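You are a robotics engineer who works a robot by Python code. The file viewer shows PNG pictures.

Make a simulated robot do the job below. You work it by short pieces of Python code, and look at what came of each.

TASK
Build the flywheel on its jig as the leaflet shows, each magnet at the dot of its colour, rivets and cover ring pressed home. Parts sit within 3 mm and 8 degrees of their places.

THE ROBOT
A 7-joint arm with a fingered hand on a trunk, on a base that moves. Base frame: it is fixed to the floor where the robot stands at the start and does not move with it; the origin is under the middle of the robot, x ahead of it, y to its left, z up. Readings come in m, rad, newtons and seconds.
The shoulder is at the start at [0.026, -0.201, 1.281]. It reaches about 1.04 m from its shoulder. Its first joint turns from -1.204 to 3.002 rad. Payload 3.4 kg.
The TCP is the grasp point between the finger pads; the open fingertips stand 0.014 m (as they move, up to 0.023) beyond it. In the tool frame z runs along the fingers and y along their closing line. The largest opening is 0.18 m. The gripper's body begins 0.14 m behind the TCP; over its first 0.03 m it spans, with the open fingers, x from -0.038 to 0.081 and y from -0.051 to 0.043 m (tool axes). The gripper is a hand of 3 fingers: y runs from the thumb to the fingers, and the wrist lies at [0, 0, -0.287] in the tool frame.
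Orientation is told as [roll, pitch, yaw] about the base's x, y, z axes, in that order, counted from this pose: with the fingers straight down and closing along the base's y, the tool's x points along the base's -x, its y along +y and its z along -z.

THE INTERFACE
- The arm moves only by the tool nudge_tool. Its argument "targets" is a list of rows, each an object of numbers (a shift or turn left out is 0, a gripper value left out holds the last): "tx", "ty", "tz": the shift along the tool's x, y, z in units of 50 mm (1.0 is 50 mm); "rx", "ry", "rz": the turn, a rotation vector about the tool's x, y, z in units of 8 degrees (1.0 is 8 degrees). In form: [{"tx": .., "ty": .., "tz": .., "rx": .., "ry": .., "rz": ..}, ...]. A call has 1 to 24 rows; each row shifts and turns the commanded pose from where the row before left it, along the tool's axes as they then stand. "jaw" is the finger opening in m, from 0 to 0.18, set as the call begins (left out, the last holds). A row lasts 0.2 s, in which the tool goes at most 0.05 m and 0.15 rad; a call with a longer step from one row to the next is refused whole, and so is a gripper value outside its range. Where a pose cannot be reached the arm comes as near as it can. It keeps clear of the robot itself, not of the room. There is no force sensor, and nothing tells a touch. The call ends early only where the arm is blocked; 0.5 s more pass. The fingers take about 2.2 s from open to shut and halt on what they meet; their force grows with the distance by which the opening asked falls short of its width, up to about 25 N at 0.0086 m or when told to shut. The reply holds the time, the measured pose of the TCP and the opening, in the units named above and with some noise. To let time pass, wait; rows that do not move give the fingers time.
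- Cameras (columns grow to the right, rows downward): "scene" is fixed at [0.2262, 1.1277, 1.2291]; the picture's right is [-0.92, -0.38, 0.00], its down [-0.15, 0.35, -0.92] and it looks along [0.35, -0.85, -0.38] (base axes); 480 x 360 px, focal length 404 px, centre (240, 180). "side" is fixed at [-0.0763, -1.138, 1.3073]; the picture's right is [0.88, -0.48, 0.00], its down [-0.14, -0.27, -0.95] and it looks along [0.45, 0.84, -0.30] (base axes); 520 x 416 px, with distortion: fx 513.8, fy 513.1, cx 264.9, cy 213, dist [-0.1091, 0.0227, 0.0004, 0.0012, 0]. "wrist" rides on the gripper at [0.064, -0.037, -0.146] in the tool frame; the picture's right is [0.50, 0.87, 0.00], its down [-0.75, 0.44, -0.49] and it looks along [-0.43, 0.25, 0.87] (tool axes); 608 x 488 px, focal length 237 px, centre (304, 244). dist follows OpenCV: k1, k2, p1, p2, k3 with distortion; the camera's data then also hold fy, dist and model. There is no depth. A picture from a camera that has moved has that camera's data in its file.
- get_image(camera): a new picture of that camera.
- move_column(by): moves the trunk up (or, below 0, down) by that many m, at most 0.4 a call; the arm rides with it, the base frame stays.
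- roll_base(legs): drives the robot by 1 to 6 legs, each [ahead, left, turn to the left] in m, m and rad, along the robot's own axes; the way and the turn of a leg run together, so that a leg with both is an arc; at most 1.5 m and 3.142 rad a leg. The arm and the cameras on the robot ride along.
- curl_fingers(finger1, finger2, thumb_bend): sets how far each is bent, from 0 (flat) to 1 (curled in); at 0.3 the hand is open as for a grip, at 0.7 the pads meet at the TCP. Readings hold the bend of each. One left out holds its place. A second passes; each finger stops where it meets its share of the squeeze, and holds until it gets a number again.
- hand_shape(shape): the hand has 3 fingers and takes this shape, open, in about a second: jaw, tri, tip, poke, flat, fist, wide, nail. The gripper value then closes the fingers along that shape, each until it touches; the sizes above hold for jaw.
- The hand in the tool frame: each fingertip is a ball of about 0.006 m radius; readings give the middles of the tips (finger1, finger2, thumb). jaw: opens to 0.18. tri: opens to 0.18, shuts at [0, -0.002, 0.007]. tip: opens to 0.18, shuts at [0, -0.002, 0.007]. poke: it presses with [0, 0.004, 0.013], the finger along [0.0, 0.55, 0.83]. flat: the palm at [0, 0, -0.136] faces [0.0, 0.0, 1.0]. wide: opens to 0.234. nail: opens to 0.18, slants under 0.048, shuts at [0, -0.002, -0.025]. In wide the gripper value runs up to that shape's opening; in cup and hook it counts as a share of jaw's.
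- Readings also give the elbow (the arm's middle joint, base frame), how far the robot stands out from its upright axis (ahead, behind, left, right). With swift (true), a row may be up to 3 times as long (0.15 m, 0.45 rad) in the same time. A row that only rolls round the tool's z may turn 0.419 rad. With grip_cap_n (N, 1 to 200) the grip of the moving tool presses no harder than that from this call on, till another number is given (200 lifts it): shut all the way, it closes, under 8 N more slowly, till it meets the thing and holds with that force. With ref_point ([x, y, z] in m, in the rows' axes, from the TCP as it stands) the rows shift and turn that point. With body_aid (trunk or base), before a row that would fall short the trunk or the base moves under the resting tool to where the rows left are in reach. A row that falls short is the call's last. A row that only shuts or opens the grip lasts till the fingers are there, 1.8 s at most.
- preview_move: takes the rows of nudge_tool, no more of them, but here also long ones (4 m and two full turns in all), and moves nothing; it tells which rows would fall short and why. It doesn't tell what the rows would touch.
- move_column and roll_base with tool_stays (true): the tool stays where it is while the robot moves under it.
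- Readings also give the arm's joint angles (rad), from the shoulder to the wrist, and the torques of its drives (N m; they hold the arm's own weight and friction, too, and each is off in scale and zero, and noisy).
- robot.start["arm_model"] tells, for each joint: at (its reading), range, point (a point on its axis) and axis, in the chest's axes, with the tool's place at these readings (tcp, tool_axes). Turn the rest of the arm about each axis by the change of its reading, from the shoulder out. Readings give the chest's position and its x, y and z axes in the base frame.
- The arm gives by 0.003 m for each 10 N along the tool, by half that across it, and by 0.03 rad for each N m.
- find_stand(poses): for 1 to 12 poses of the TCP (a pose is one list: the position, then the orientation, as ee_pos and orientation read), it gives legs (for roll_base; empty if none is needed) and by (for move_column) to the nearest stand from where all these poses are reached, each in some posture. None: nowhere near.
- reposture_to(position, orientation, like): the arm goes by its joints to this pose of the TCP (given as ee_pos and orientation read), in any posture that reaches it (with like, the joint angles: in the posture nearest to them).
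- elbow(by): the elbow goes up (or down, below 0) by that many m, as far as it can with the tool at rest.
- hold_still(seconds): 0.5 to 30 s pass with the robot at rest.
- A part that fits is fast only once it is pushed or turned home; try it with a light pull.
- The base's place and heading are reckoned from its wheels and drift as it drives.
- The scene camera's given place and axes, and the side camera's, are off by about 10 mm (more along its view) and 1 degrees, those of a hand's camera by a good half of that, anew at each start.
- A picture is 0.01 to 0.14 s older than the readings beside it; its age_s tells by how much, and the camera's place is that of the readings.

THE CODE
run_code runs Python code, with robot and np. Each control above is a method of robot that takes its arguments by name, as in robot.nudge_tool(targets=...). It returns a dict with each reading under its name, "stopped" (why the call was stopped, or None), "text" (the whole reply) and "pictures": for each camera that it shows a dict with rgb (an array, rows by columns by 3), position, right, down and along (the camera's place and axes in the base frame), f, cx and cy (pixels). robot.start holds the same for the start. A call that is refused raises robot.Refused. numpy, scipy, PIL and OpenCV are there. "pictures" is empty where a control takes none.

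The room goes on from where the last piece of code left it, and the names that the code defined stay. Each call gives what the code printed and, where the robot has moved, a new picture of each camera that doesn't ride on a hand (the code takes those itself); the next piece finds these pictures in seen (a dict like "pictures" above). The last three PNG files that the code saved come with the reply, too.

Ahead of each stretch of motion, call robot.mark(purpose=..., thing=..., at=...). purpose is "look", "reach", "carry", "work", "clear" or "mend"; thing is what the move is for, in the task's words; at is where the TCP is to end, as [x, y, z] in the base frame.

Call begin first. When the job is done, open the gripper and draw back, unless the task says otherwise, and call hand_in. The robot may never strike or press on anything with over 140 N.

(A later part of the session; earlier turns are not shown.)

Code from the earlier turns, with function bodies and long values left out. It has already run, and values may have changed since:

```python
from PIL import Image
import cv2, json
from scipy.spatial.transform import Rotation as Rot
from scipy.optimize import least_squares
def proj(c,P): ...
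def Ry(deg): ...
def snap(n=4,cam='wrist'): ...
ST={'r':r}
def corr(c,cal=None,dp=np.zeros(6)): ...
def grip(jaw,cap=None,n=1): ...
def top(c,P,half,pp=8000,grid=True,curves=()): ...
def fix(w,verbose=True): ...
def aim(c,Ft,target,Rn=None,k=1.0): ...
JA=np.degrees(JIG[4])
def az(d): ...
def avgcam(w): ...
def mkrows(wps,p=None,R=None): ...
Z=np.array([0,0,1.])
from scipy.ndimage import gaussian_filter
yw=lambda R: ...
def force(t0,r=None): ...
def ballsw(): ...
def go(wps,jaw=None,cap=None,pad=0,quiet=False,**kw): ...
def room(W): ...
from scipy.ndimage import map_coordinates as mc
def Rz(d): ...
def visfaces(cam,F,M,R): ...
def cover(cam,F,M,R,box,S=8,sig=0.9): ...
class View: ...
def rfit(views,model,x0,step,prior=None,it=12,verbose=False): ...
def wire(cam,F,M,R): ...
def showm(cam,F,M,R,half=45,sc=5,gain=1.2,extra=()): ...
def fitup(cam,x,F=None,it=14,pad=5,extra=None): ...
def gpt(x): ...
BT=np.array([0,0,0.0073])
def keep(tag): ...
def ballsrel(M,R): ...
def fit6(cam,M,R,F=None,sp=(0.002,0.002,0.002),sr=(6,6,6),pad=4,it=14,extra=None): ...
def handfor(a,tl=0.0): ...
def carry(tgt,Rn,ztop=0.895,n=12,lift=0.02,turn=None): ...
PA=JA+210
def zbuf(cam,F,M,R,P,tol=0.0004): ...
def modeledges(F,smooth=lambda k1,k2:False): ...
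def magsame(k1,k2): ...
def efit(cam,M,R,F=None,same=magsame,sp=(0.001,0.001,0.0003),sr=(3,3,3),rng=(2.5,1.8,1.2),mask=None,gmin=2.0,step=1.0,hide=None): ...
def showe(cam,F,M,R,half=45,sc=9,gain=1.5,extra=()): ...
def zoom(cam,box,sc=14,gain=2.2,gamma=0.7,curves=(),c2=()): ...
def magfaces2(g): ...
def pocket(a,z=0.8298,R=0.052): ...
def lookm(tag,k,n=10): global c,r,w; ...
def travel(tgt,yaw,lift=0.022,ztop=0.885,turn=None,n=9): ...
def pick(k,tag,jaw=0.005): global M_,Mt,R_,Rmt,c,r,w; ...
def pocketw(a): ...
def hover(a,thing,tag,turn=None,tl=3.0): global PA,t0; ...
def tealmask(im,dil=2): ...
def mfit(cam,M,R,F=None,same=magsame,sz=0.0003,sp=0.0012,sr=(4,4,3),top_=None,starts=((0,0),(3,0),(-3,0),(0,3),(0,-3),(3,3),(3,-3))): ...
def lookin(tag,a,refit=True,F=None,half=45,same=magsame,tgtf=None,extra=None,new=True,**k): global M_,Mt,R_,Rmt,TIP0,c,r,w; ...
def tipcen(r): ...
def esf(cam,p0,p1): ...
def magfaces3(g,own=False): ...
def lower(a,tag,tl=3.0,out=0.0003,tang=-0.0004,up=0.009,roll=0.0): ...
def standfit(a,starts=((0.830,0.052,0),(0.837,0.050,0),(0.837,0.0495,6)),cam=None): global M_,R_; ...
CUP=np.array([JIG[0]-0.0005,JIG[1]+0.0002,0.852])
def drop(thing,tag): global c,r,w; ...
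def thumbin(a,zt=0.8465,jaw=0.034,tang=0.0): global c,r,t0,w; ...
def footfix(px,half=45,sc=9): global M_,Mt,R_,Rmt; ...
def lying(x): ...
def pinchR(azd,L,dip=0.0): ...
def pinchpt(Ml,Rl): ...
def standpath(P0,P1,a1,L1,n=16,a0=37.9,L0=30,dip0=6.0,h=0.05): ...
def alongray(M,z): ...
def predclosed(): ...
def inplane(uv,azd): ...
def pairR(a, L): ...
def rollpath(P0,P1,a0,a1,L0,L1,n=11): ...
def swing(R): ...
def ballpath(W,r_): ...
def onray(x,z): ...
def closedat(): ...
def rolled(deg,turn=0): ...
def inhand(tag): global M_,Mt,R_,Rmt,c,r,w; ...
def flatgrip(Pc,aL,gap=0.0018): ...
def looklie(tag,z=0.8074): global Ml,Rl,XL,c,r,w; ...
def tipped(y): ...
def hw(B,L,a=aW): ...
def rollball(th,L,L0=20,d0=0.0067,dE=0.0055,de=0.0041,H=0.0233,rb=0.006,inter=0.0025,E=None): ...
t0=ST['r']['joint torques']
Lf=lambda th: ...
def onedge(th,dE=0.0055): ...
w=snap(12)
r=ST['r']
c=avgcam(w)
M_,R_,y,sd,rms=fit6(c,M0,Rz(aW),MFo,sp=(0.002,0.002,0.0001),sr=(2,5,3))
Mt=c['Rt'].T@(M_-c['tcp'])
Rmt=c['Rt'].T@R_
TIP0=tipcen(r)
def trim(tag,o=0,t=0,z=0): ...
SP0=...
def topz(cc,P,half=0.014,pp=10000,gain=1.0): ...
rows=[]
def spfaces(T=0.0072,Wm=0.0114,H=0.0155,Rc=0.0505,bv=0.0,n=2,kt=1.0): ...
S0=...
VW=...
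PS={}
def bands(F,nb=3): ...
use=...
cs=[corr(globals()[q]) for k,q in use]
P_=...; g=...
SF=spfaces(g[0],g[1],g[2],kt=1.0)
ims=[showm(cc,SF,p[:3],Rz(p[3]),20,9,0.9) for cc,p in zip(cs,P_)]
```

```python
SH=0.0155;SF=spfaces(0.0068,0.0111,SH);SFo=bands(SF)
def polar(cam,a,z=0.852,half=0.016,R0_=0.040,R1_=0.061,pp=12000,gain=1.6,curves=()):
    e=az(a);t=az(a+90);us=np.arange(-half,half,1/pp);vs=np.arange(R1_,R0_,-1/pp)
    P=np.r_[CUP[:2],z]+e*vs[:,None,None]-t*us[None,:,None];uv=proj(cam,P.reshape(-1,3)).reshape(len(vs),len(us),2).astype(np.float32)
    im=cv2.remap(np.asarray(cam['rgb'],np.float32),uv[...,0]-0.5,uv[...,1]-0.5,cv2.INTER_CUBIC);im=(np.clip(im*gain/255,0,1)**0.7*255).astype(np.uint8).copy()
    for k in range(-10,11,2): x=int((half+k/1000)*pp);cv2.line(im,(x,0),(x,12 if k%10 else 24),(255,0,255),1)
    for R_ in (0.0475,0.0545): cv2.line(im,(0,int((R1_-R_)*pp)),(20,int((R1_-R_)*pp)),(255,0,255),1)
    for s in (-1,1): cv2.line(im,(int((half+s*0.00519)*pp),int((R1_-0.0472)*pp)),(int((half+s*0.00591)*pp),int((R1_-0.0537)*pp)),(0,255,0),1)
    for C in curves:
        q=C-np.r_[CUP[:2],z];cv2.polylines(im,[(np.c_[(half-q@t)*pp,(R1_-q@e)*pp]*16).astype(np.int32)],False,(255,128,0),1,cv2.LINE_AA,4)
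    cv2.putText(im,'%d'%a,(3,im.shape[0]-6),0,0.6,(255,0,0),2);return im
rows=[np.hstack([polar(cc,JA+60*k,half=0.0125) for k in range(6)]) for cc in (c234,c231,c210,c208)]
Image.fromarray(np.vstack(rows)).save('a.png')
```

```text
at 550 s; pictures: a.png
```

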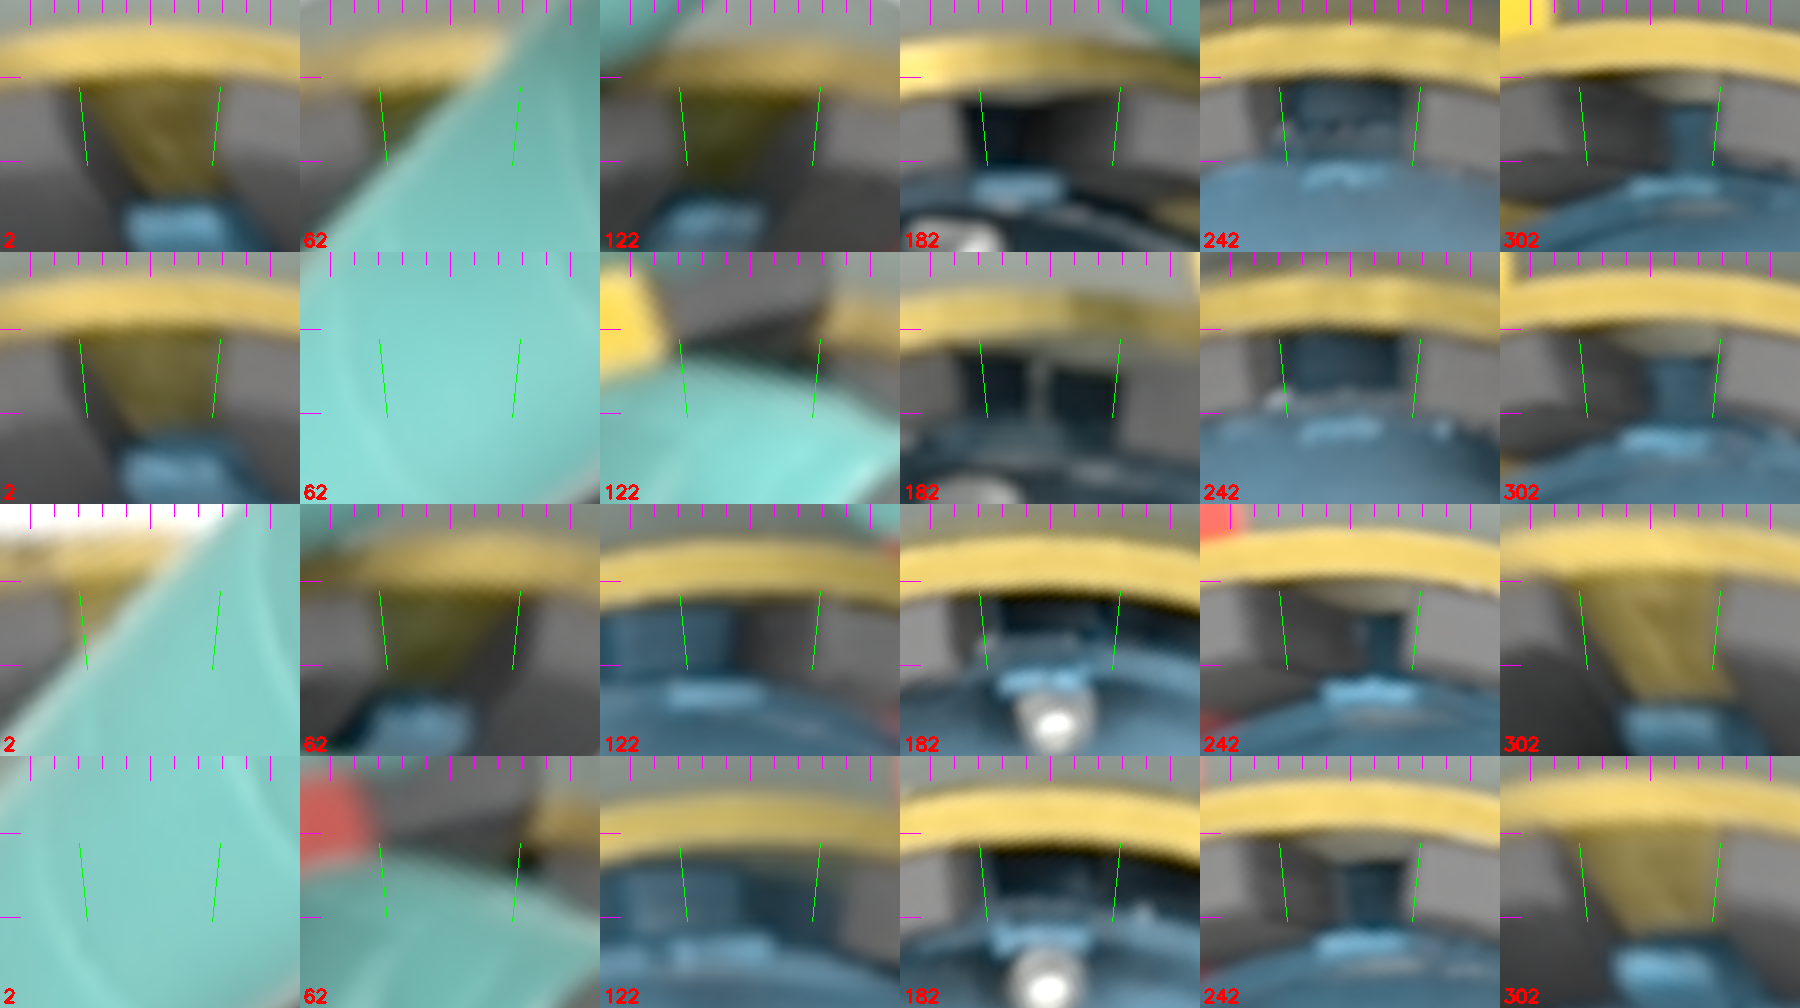

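```python
SPX={'A':[0.4988,0.4955,0.806,-5.6],'B':[0.4364,0.6137,0.8005,117.],'C':[0.5415,0.6876,0.8005,177.5],'D':[0.5035,0.7325,0.8005,98.],'F':[0.8055,0.4826,0.8005,108.],'E':[0.7245,0.3475,0.8005,0.]}
SD=0.0032
def spt(x,side=1): return np.array(x[:3])+az(x[3])*0.002*side+Z*(SH-SD)
def syaw(a,side=1): return a+(270 if side>0 else 90)
def lookS(tag,k,side=1,n=10):
    global w,c,r
    w=snap(n);r=ST['r'];c=avgcam(w);keep(tag);x,rms=fitup(c,SPX[k],SFo,pad=4);SPX[k]=x
    e=(c['tcp']+c['Rt']@BT-spt(x,side))@Rz(x[3])
    print(k,np.round(x,4),'rms %.1f'%rms,'tcp-grip (out,tang,up)',(e*1000).round(1),'yaw err %.1f'%((yw(c['Rt'])-syaw(x[3],side)+180)%360-180),'balls',ballsrel(np.array(x[:3]),Rz(x[3])).tolist())
    im=showm(c,SF,np.array(x[:3]),Rz(x[3]),40,9,1.0);Image.fromarray(np.hstack([im,cv2.resize(topz(c,np.array(x[:3])+Z*SH,0.012,15000),im.shape[:2])])).save('a.png');return x,e
def reachS(k,tag,side=1,turn=None,h=0.02):
    x=SPX[k];tgt=spt(x,side)+Z*(0.0073+h);W=carry(tgt,Ry(syaw(x[3],side)),ztop=0.888,turn=turn,lift=0.02,n=10)[1:];print(len(mkrows(W)[0]),'rows',room(W))
    robot.mark(purpose='reach',thing='spacer',at=list(tgt-Z*h));go(W,jaw=0.022,cap=8);return lookS(tag,k,side)
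reachS('C',235)
```

```text
19 rows leaf 0.314 low 0.980
t 554.8 pos [0.5388 0.689  0.8396] err mm [-0.7  1.3 -0.5] rot err deg [ 0.11 -0.18 -0.12] w 0.0231 q [ 1.48  0.1  -1.9   0.92 -1.45  1.24  1.55] stopped None
C [  0.5416   0.688    0.8005 178.3241] rms 4.0 tcp-grip (out,tang,up) [ 0.9 -1.3 19.1] yaw err -1.1 balls [[12.2, 13.7, 32.0], [11.1, -16.6, 31.3], [-13.5, -1.6, 31.1]]
at 555 s; pictures: scene, side, a.png
```

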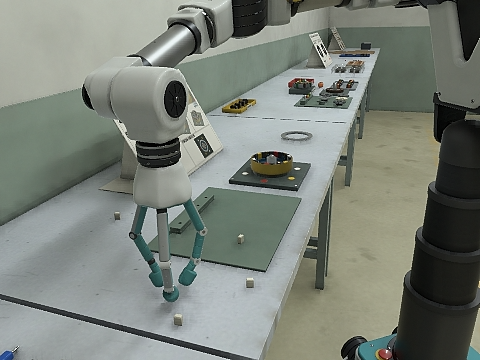

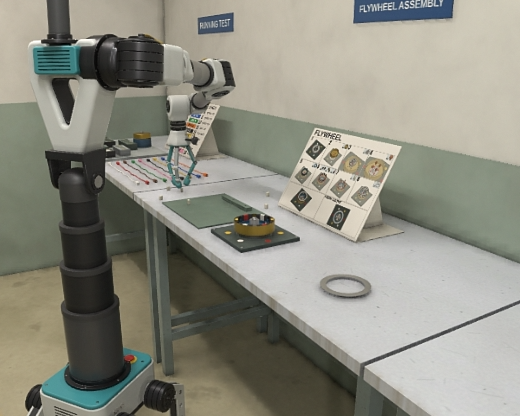

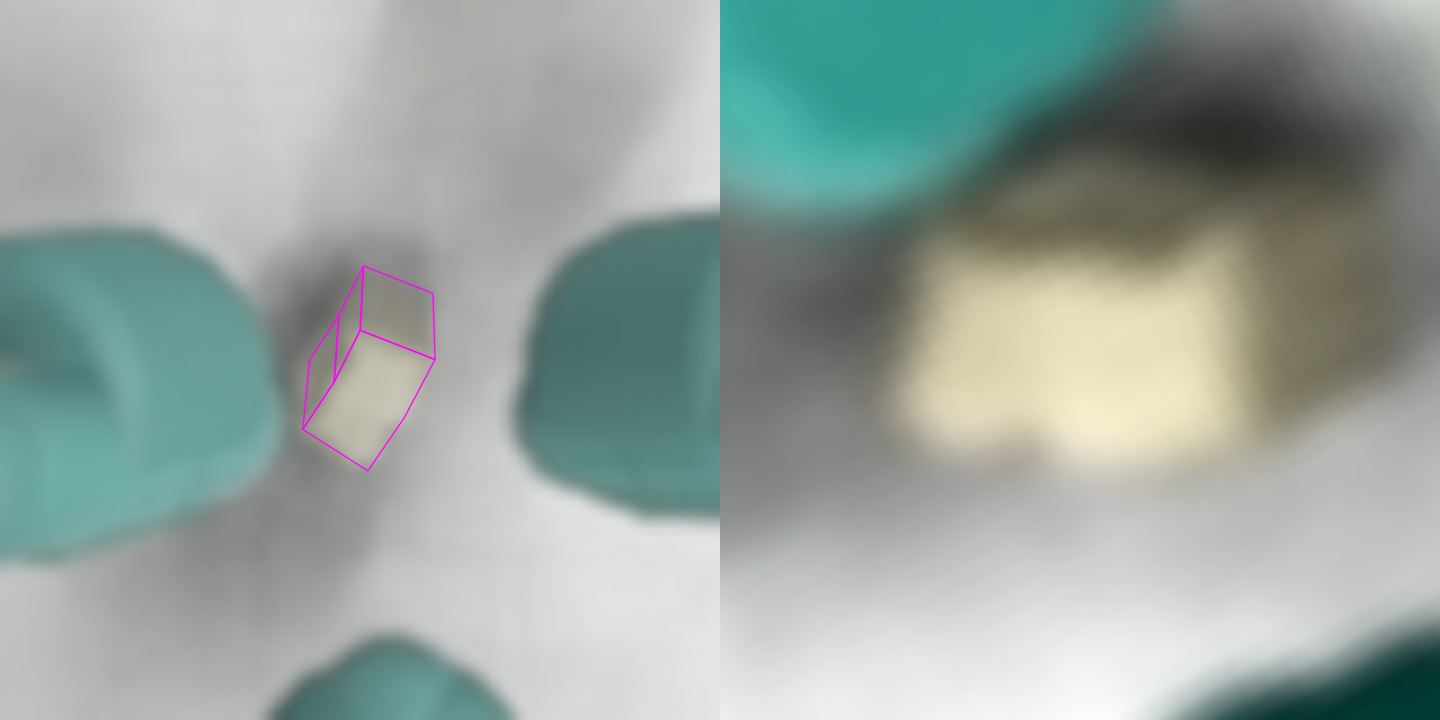

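```python
def pickS(k,tag,side=1,jaw=0.005,cap=5):
    global w,c,r,Mt,Rmt,M_,R_,TIP0,SIDE
    x=SPX[k];Rn=Ry(syaw(x[3],side));tgt=aim(c,BT,spt(x,side),Rn);tgt[2]=aim(c,BT,spt(x,side),Rn,k=0.4)[2];pA=ST['p'].copy();h=pA[2]-tgt[2];SIDE=side
    go([(np.r_[tgt[:2],pA[2]-0.4*h],Rn),(np.r_[tgt[:2],pA[2]-0.82*h],None),(tgt,None)],quiet=True)
    def err():
        x,e=lookS(tag,k,side);cen=(ballsw().mean(0)-spt(x,side))@Rz(x[3]);print('balls middle',(cen*1000).round(1));return x,cen
    x,e=err()
    if abs(e[0])>0.0013 or abs(e[1])>0.0013 or not -0.0014<e[2]<0.0008:
        go([(ST['p']-Rz(x[3])@e,None)],quiet=True);x,e=err()
        if e[2]>0.0013 or np.abs(e[:2]).max()>0.002: print('NOT CLOSED');return
    grip(jaw,cap)
    w=snap(12);r=ST['r'];c=avgcam(w);keep(tag+1);dz=c['tcp'][2]-globals()['c%d'%tag]['tcp'][2]
    M_,R_,y,sd,rms=fit6(c,np.array(x[:3])+Z*dz/2,Rz(x[3]),SFo,sp=(0.002,0.002,0.0001),sr=(2,3,3));print('in hand',(y[:3]*1000).round(1),y[3:].round(1),round(rms,1),ballsrel(M_,R_).tolist())
    Mt=c['Rt'].T@(M_-c['tcp']);Rmt=c['Rt'].T@R_;TIP0=tipcen(r)
    b=(280,195,340,255);Image.fromarray(np.hstack([zoom(c,b,12,1.1),zoom(c,b,12,1.1,curves=wire(c,SF,M_,R_))])).save('a.png')
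pickS('C',236)
```

```text
C [  0.5415   0.6871   0.8005 177.4428] rms 4.8 tcp-grip (out,tang,up) [ 0.2  0.9 -0.3] yaw err 0.9 balls [[11.0, 16.3, 12.6], [10.9, -14.0, 11.9], [-14.2, 0.1, 11.7]]
balls middle [ 0.6  0.8 -0.2]
t 557.1 pos [0.5391 0.6853 0.8198] err mm [-1.2 -1.1 -0.7] rot err deg [ 0.05 -0.12 -0.03] w 0.0083 q [ 1.45  0.1  -1.91  0.89 -1.46  1.22  1.52] stopped None
tips [[0.0078, 0.0053, 0.0058], [-0.0082, 0.0047, 0.0064], [0.0008, -0.0084, 0.0066]] [0.69, 0.69, 0.69]
in hand [-0.3 -0.5  0. ] [0.8 0.1 0.3] 2.5 [[8.0, 9.5, 13.3], [7.5, -6.5, 13.0], [-5.7, 2.3, 12.6]]
at 557 s; pictures: scene, side, a.png
```

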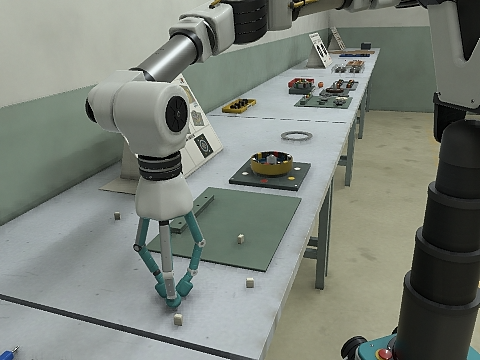

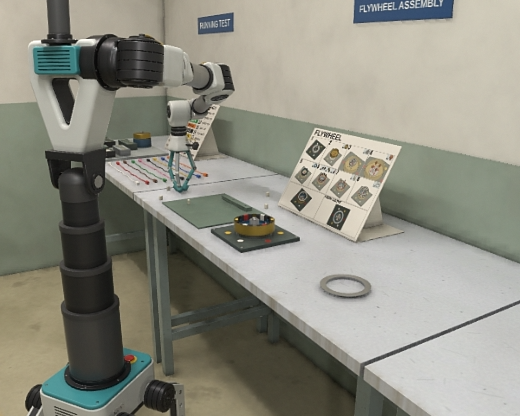

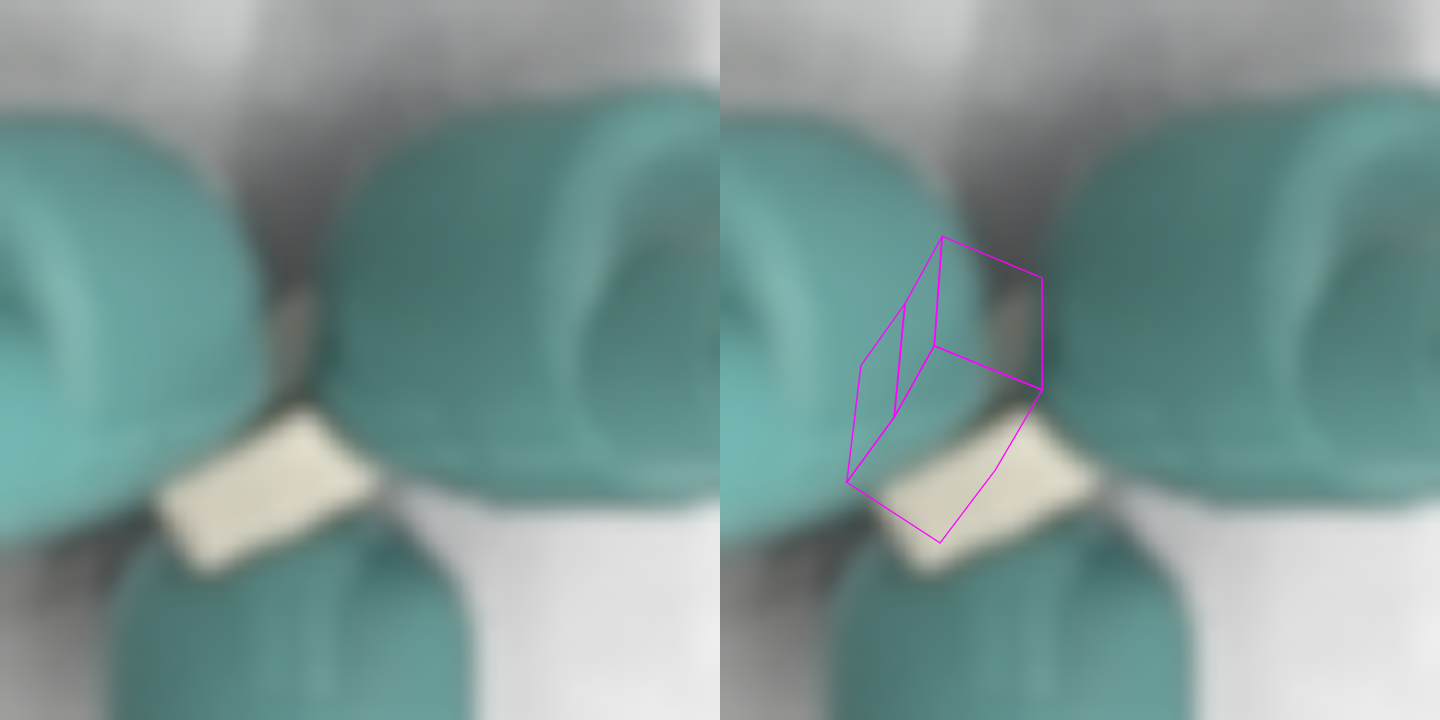

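```python
def topfit(cam,z,guess,box=(280,195,340,255)):
    """bright top face -> centre and long axis at height z"""
    pp=20000;half=0.011;P=np.array([guess[0],guess[1],z]);im=top(cam,P,half,pp,grid=False).astype(np.float32)
    v=im[...,0]+im[...,1]*0.0;n=im.shape[0];ref=np.percentile(v[n//4:3*n//4,n//4:3*n//4],92);warm=im[...,0]-im[...,2]
    m=((v>0.8*ref)&(warm>0.035*ref)).astype(np.uint8);k,lab,st,cen=cv2.connectedComponentsWithStats(m);j=1+np.argmax(st[1:,4]);yy,xx=np.nonzero(lab==j)
    Q=np.c_[P[0]+half-(yy+0.5)/pp,P[1]+half-(xx+0.5)/pp];mu=Q.mean(0);ev,V=np.linalg.eigh(np.cov(Q.T));im[cv2.morphologyEx((lab==j).astype(np.uint8),cv2.MORPH_GRADIENT,np.ones((2,2)))>0]=(255,0,255)
    return np.r_[mu,z],np.degrees(np.arctan2(V[1,0],V[0,0]))%180,np.sqrt(12*ev),im.astype(np.uint8)
Tc,a_,sz,im=topfit(c,0.8005+SH,SPX['C']);print(Tc,a_,sz,SPX['C'])
M0=Tc-Z*SH;print('balls',ballsrel(M0,Rz(a_)).tolist())
b=(280,195,340,255);Image.fromarray(np.hstack([cv2.resize(im,(720,720)),zoom(c,b,12,2.0,curves=wire(c,SF,M0,Rz(a_)))])).save('a.png')
ws=snap(10,'scene');Image.fromarray(np.asarray(Image.fromarray(ws['rgb'][275:330,145:200].astype(np.uint8)).resize((770,770),Image.BICUBIC))).save('b.png')
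```

```text
[0.5381 0.6893 0.816 ] 145.5748103396204 [0.0053 0.0102] [np.float64(0.541474126312025), np.float64(0.6871315020905576), 0.8005, np.float64(177.44276527564529)]
balls [[-2.2, 11.5, 13.4], [5.9, -2.2, 12.8], [-10.0, -1.8, 12.6]]
at 557 s; pictures: a.png, b.png
```

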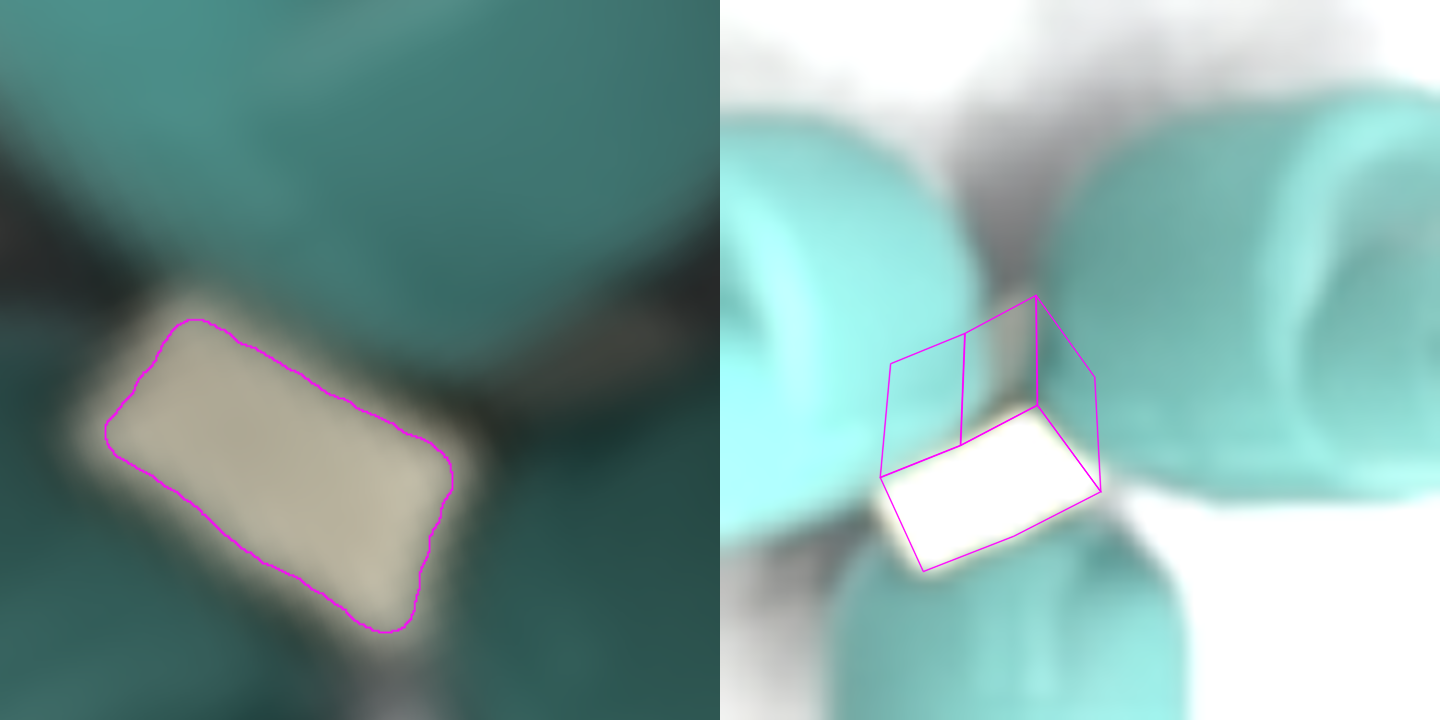

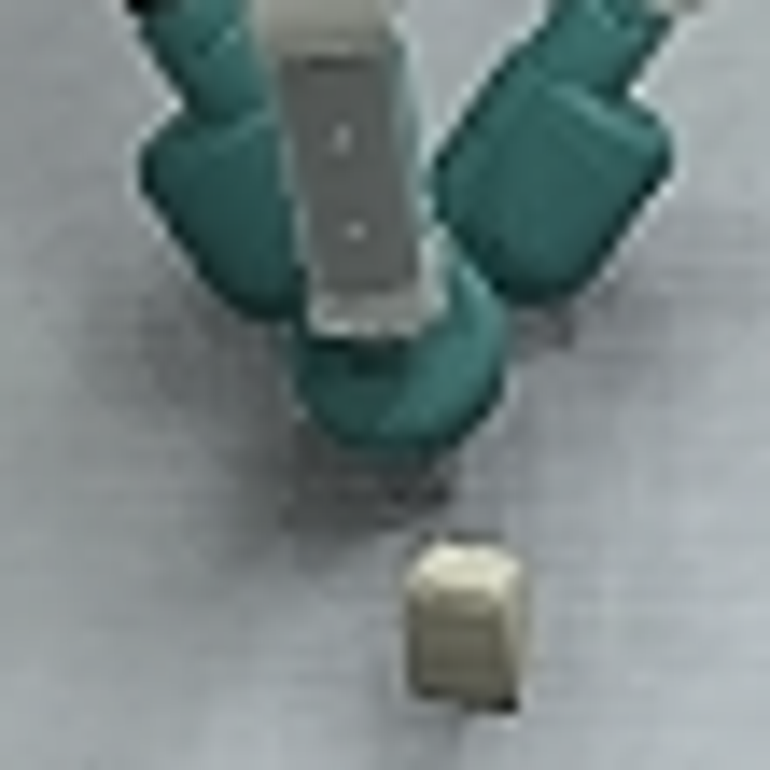

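```python
robot.mark(purpose='mend',thing='spacer',at=list(ST['p']))
grip(0.013,5)
w=snap(12);r=ST['r'];c=avgcam(w);keep(238)
Tc2,a2,sz,im=topfit(c,0.8005+SH,SPX['C']);print(Tc2,a2,sz,'tool',(c['Rt'].T@(Tc2-c['tcp'])).round(4),'before',(c237['Rt'].T@(Tc-c237['tcp'])).round(4));print('balls',ballsrel(Tc2-Z*SH,Rz(a2)).tolist())
b=(280,195,340,255);Image.fromarray(np.hstack([zoom(c237,b,12,1.3),zoom(c,b,12,1.3,curves=wire(c,SF,Tc2-Z*SH,Rz(a2)))])).save('a.png')
```

```text
t 558.3 pos [0.5391 0.6853 0.8198] err mm [-1.2 -1.1 -0.7] rot err deg [ 0.05 -0.12 -0.03] w 0.0128 q [ 1.45  0.1  -1.91  0.89 -1.46  1.22  1.52] stopped None
tips [[0.0102, 0.0058, 0.0071], [-0.0095, 0.0073, 0.0069], [0.0005, -0.0122, 0.0077]] [0.68, 0.67, 0.67]
[0.5389 0.6898 0.816 ] 151.2777394551359 [0.0055 0.0099] tool [-0.0035  0.0002  0.0037] before [-0.0031  0.0009  0.0037]
balls [[-1.2, 14.8, 12.1], [9.0, -2.1, 12.3], [-12.9, -2.0, 11.5]]
at 558 s; pictures: scene, side, a.png
```

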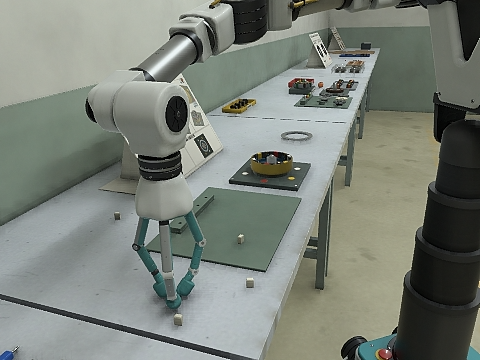

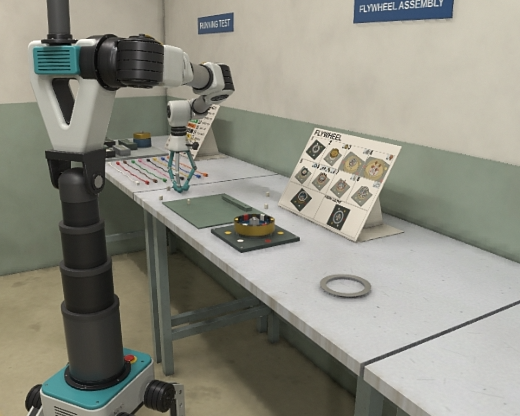

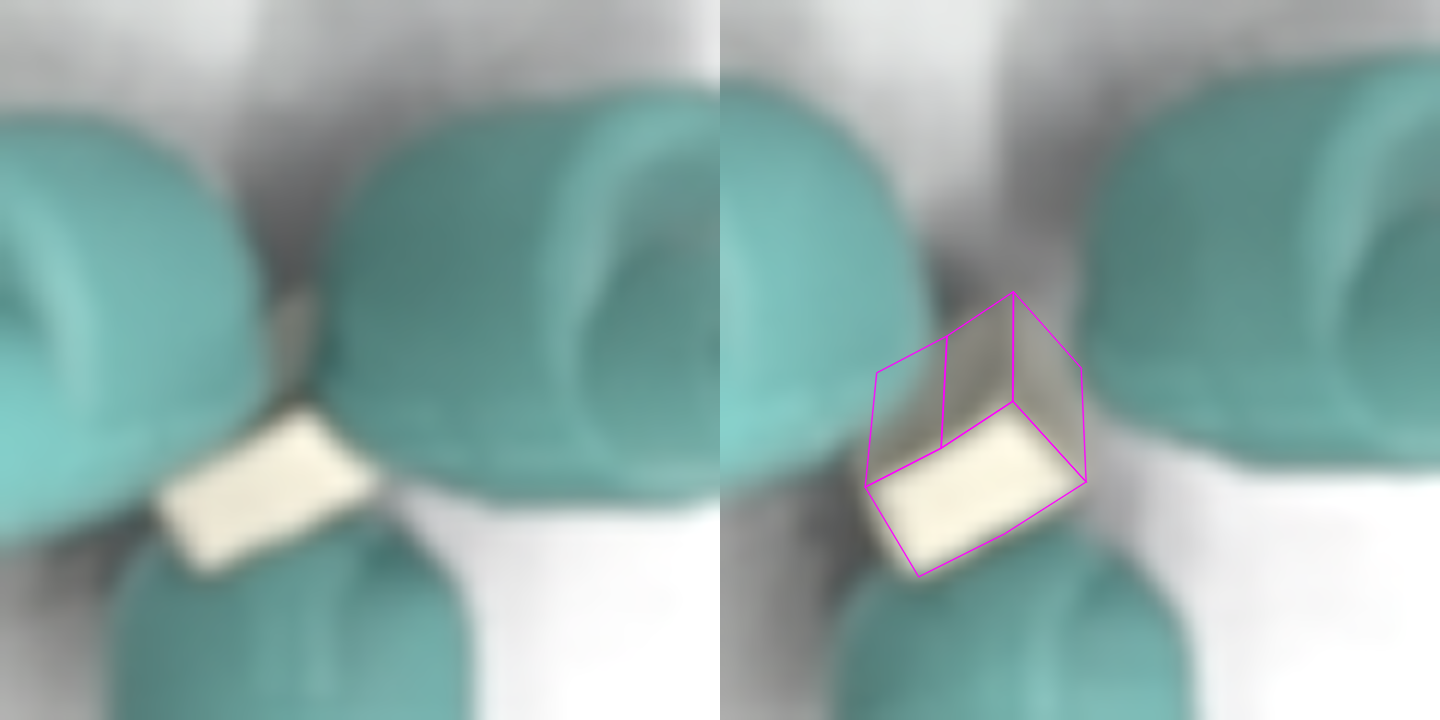

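```python
def inhandS(tag,z,guess,aguess,new=True):
    global w,c,r,Mt,Rmt,M_,R_,TIP0
    if new: w=snap(12);r=ST['r'];c=avgcam(w);keep(tag)
    Tc,a_,sz,im=topfit(c,z,guess);a_=aguess+((a_-aguess+90)%180-90);M_=Tc-Z*SH;R_=Rz(a_)
    Mt=c['Rt'].T@(M_-c['tcp']);Rmt=c['Rt'].T@R_;TIP0=tipcen(r);print('in hand',Mt.round(4),'yaw-a %.1f'%((yw(c['Rt'])-a_)%360),(sz*1000).round(1),ballsrel(M_,R_).tolist())
    b=(280,195,340,255);Image.fromarray(np.hstack([zoom(c,b,12,1.1),zoom(c,b,12,1.1,curves=wire(c,SF,M_,R_))])).save('a.png')
grip(0.005,5);inhandS(239,0.8005+SH,Tc2,150)
def slot(a,z=0.837,R=0.0505): return np.r_[CUP[:2]+az(a)[:2]*R,z]
def lookslot(tag,a,refit=True):
    global w,c,r,Mt,Rmt,M_,R_
    w=snap(12);r=ST['r'];c=fix(w,False);keep(tag);M_=c['tcp']+c['Rt']@Mt;R_=c['Rt']@Rmt;T=M_+R_[:,2]*SH
    if refit:
        Tc,a_,sz,im=topfit(c,T[2],T);a0=np.degrees(np.arctan2(R_[1,0],R_[0,0]));da=(a_-a0+90)%180-90;print('moved in hand',((Tc-T)@R_*1000).round(1),round(da,1),(sz*1000).round(1))
        if np.linalg.norm(Tc-T)<0.004 and sz[1]>0.008: R_=Rz(da)@R_;M_=Tc-R_[:,2]*SH;Mt=c['Rt'].T@(M_-c['tcp']);Rmt=c['Rt'].T@R_
    e=(M_-slot(a))@Rz(a);rv=np.degrees(Rot.from_matrix(Rz(a).T@R_).as_rotvec())
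    print('foot (out,tang,up)',(e*1000).round(1),'turn',rv.round(1),'balls over rim',((ballsw()[:,2]-0.852)*1000).round(1),'F',(force(t0)@Rz(a)).round(1),r['fingertips'])
    b=(275,180,345,250);ft=[np.vstack([M_+p@R_.T for p,k in SF if k==5])];sl=[slot(a,0.852)+np.vstack([SF[0][0],SF[0][0][:1]])*[1,1,0]@Rz(a).T]
    Image.fromarray(np.hstack([zoom(c,b,11,1.5),zoom(c,b,11,1.5,curves=wire(c,SF,M_,R_),c2=sl)])).save('a.png');return e,rv
def hoverS(a,tag,turn=None):
    global t0,PA
    PA=a;Rn=handfor(a,0)@(c['Rt'].T@ST['R']);tgt=aim(c,Mt,slot(a,0.857),Rn,k=0.5);W=carry(tgt,Rn,ztop=0.888,turn=turn,n=10);print(len(mkrows(W)[0]),'rows, yaw %.0f'%yw(Rn),room(W))
    robot.mark(purpose='carry',thing='spacer',at=list(tgt-Z*0.012))
    go(W);t0=ST['r']['joint torques'];return lookslot(tag,a)
```

```text
t 559.4 pos [0.5391 0.6853 0.8198] err mm [-1.2 -1.1 -0.7] rot err deg [ 0.05 -0.12 -0.03] w 0.0091 q [ 1.45  0.1  -1.91  0.89 -1.46  1.22  1.52] stopped None
tips [[0.0067, 0.0039, 0.0064], [-0.008, 0.0057, 0.0057], [-0.0008, -0.0088, 0.007]] [0.7, 0.69, 0.68]
in hand [-0.0034 -0.0001  0.0192] yaw-a 301.7 [5.3 9.4] [[-1.9, 10.7, 12.8], [7.4, -0.8, 13.5], [-8.7, -2.3, 12.2]]
at 559 s; pictures: scene, side, a.png
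```

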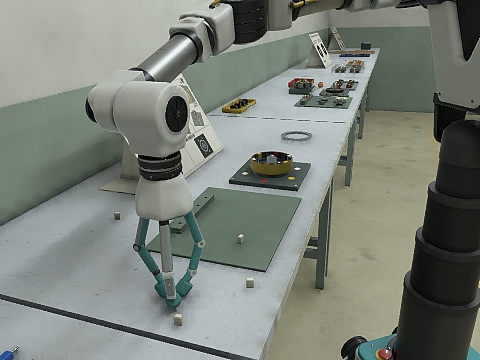

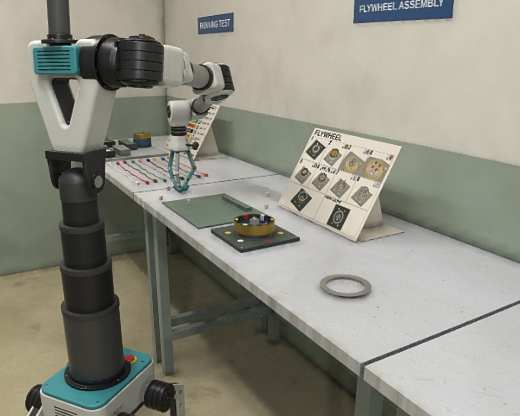

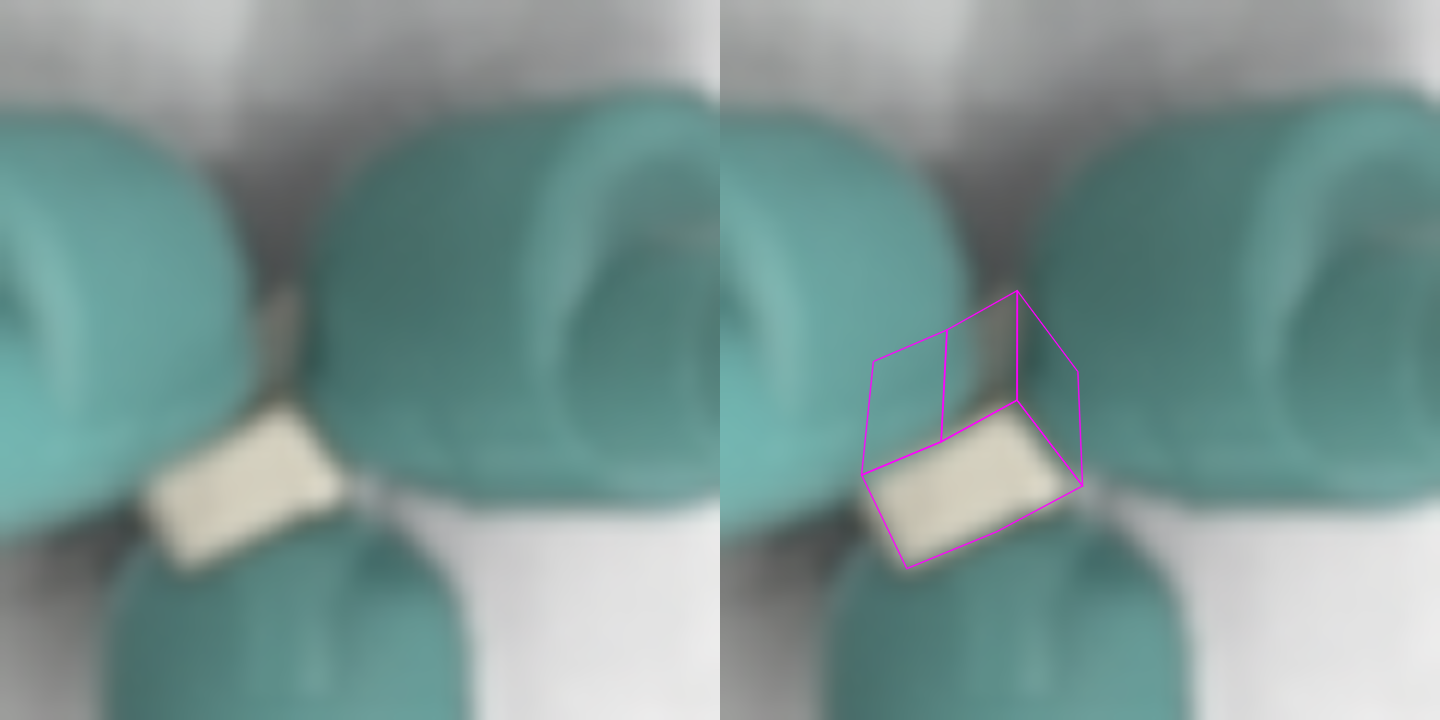

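```python
e,rv=hoverS(JA+240,240,turn=96)
Image.fromarray(np.hstack([polar(c,JA+60*k,half=0.0125) for k in range(6)])).save('b.png')
```

```text
27 rows, yaw 184 leaf 0.262 low 0.965
t 566.4 pos [0.5353 0.0681 0.8772] err mm [-1.  -0.6  0.6] rot err deg [-0.06  0.05 -0.12] w 0.0089 q [ 1.72  1.94 -2.06  2.26 -1.85  1.33 -0.57] stopped None
moved in hand [-1.  -3.1 -0. ] -10.7 [ 4.9 15.8]
foot (out,tang,up) [-1.8 -3.3 20.1] turn [ -0.1  -0.  -10.9] balls over rim [18.5 18.7 17.4] F [0. 0. 0.] [[0.0058, 0.0028, 0.0058], [-0.008, 0.0057, 0.0057], [-0.0008, -0.0088, 0.007]]
at 566 s; pictures: scene, side, a.png, b.png
```

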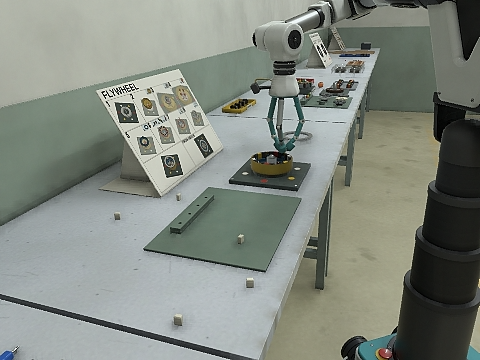

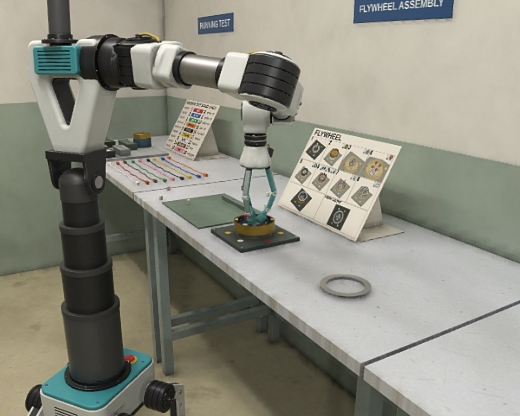

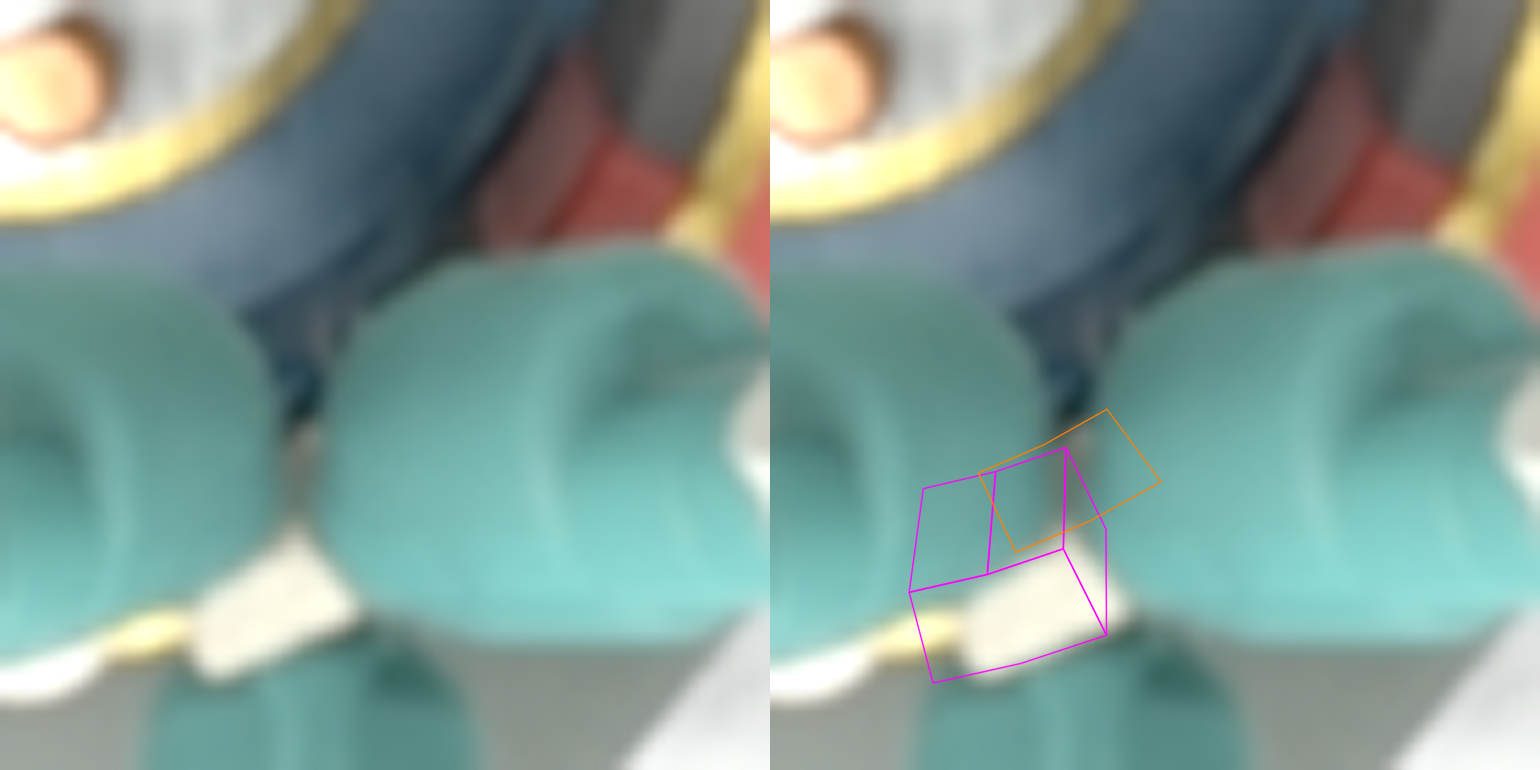

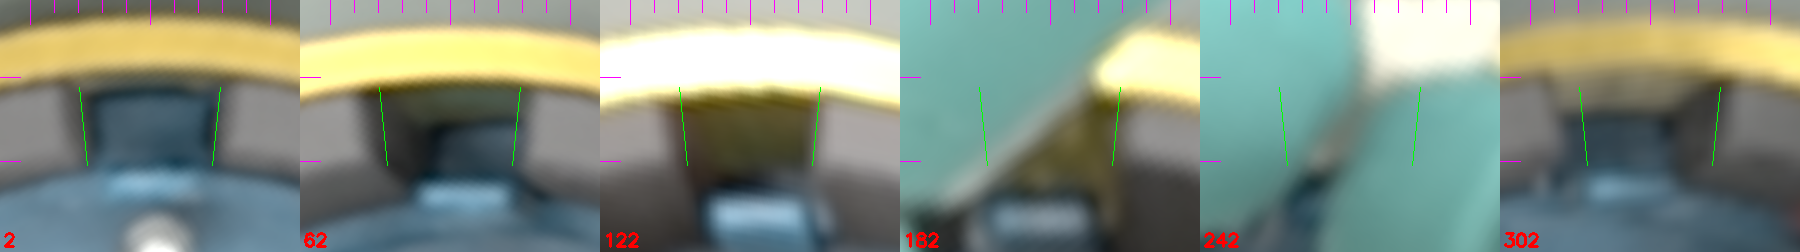

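```python
def rimscan(cam,z=0.852):
    im=np.asarray(cam['rgb'],np.float32);tm=tealmask(im,3);rs=np.arange(0.050,0.0635,0.0001);out=[]
    for a in np.arange(0,360,4.):
        P=np.r_[CUP[:2],z]+az(a+np.array([-1.,0,1])[0])*0
        pr=[];bad=False
        for da in (-1,0,1):
            uv=proj(cam,np.r_[CUP[:2],z]+az(a+da)*rs[:,None]);q=uv.astype(int)
            if q.min()<2 or q[:,0].max()>605 or q[:,1].max()>485 or tm[q[:,1],q[:,0]].any(): bad=True;break
            pr.append([mc(im[...,ch],[uv[:,1]-0.5,uv[:,0]-0.5],order=1) for ch in range(3)])
        if bad: continue
        pr=np.mean(pr,0);Y=(pr[0]+pr[1])/2-pr[2]+0.35*pr[0];g=np.gradient(gaussian_filter(Y,3));i=15+np.argmax(g[15:70]);j=55+np.argmin(g[55:120])
        if g[i]>1.0 and -g[j]>0.7 and 0.0025<rs[j]-rs[i]<0.0052: out.append((a,rs[i],rs[j]))
    return np.array(out)
def fixcup(w,verbose=True,RM=0.0566):
    cc=fix(w,False)
    for it in range(2):
        o=rimscan(cc);mid=(o[:,1]+o[:,2])/2;A=np.c_[np.cos(np.radians(o[:,0])),np.sin(np.radians(o[:,0])),np.ones(len(o))]
        s=least_squares(lambda x:np.r_[(A@x-(mid-RM))/0.0002,x[2]/0.0001],np.zeros(3),loss='soft_l1',x_scale=0.001);d=np.r_[s.x[:2],0]
        cc=dict(cc,position=cc['position']-d,tcp=cc['tcp']-d)
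        if verbose and it==0: print('rim: n',len(o),'shift',(s.x*1000).round(2),'width %.1f'%(1000*np.median(o[:,2]-o[:,1])),'rms %.2f'%(1000*np.std(A@s.x-mid)))
    return cc
CC={k:fixcup(globals()['w%d'%k]) for k in (208,210,231,232,234,240)}
Image.fromarray(np.vstack([np.hstack([polar(CC[q],JA+60*k,half=0.0125,gain=1.3) for k in range(6)]) for q in (210,231,234,240)])).save('a.png')
```

```text
rim: n 50 shift [ 0.59 -0.81  0.17] width 3.9 rms 0.16
rim: n 55 shift [ 0.62 -0.75  0.22] width 3.8 rms 0.19
rim: n 44 shift [ 0.51 -0.78  0.09] width 3.8 rms 0.25
rim: n 44 shift [ 0.51 -0.71  0.05] width 3.7 rms 0.20
rim: n 45 shift [ 0.41 -0.64  0.14] width 3.8 rms 0.17
rim: n 53 shift [ 0.62 -0.51  0.26] width 4.0 rms 0.10
at 566 s; pictures: a.png
```

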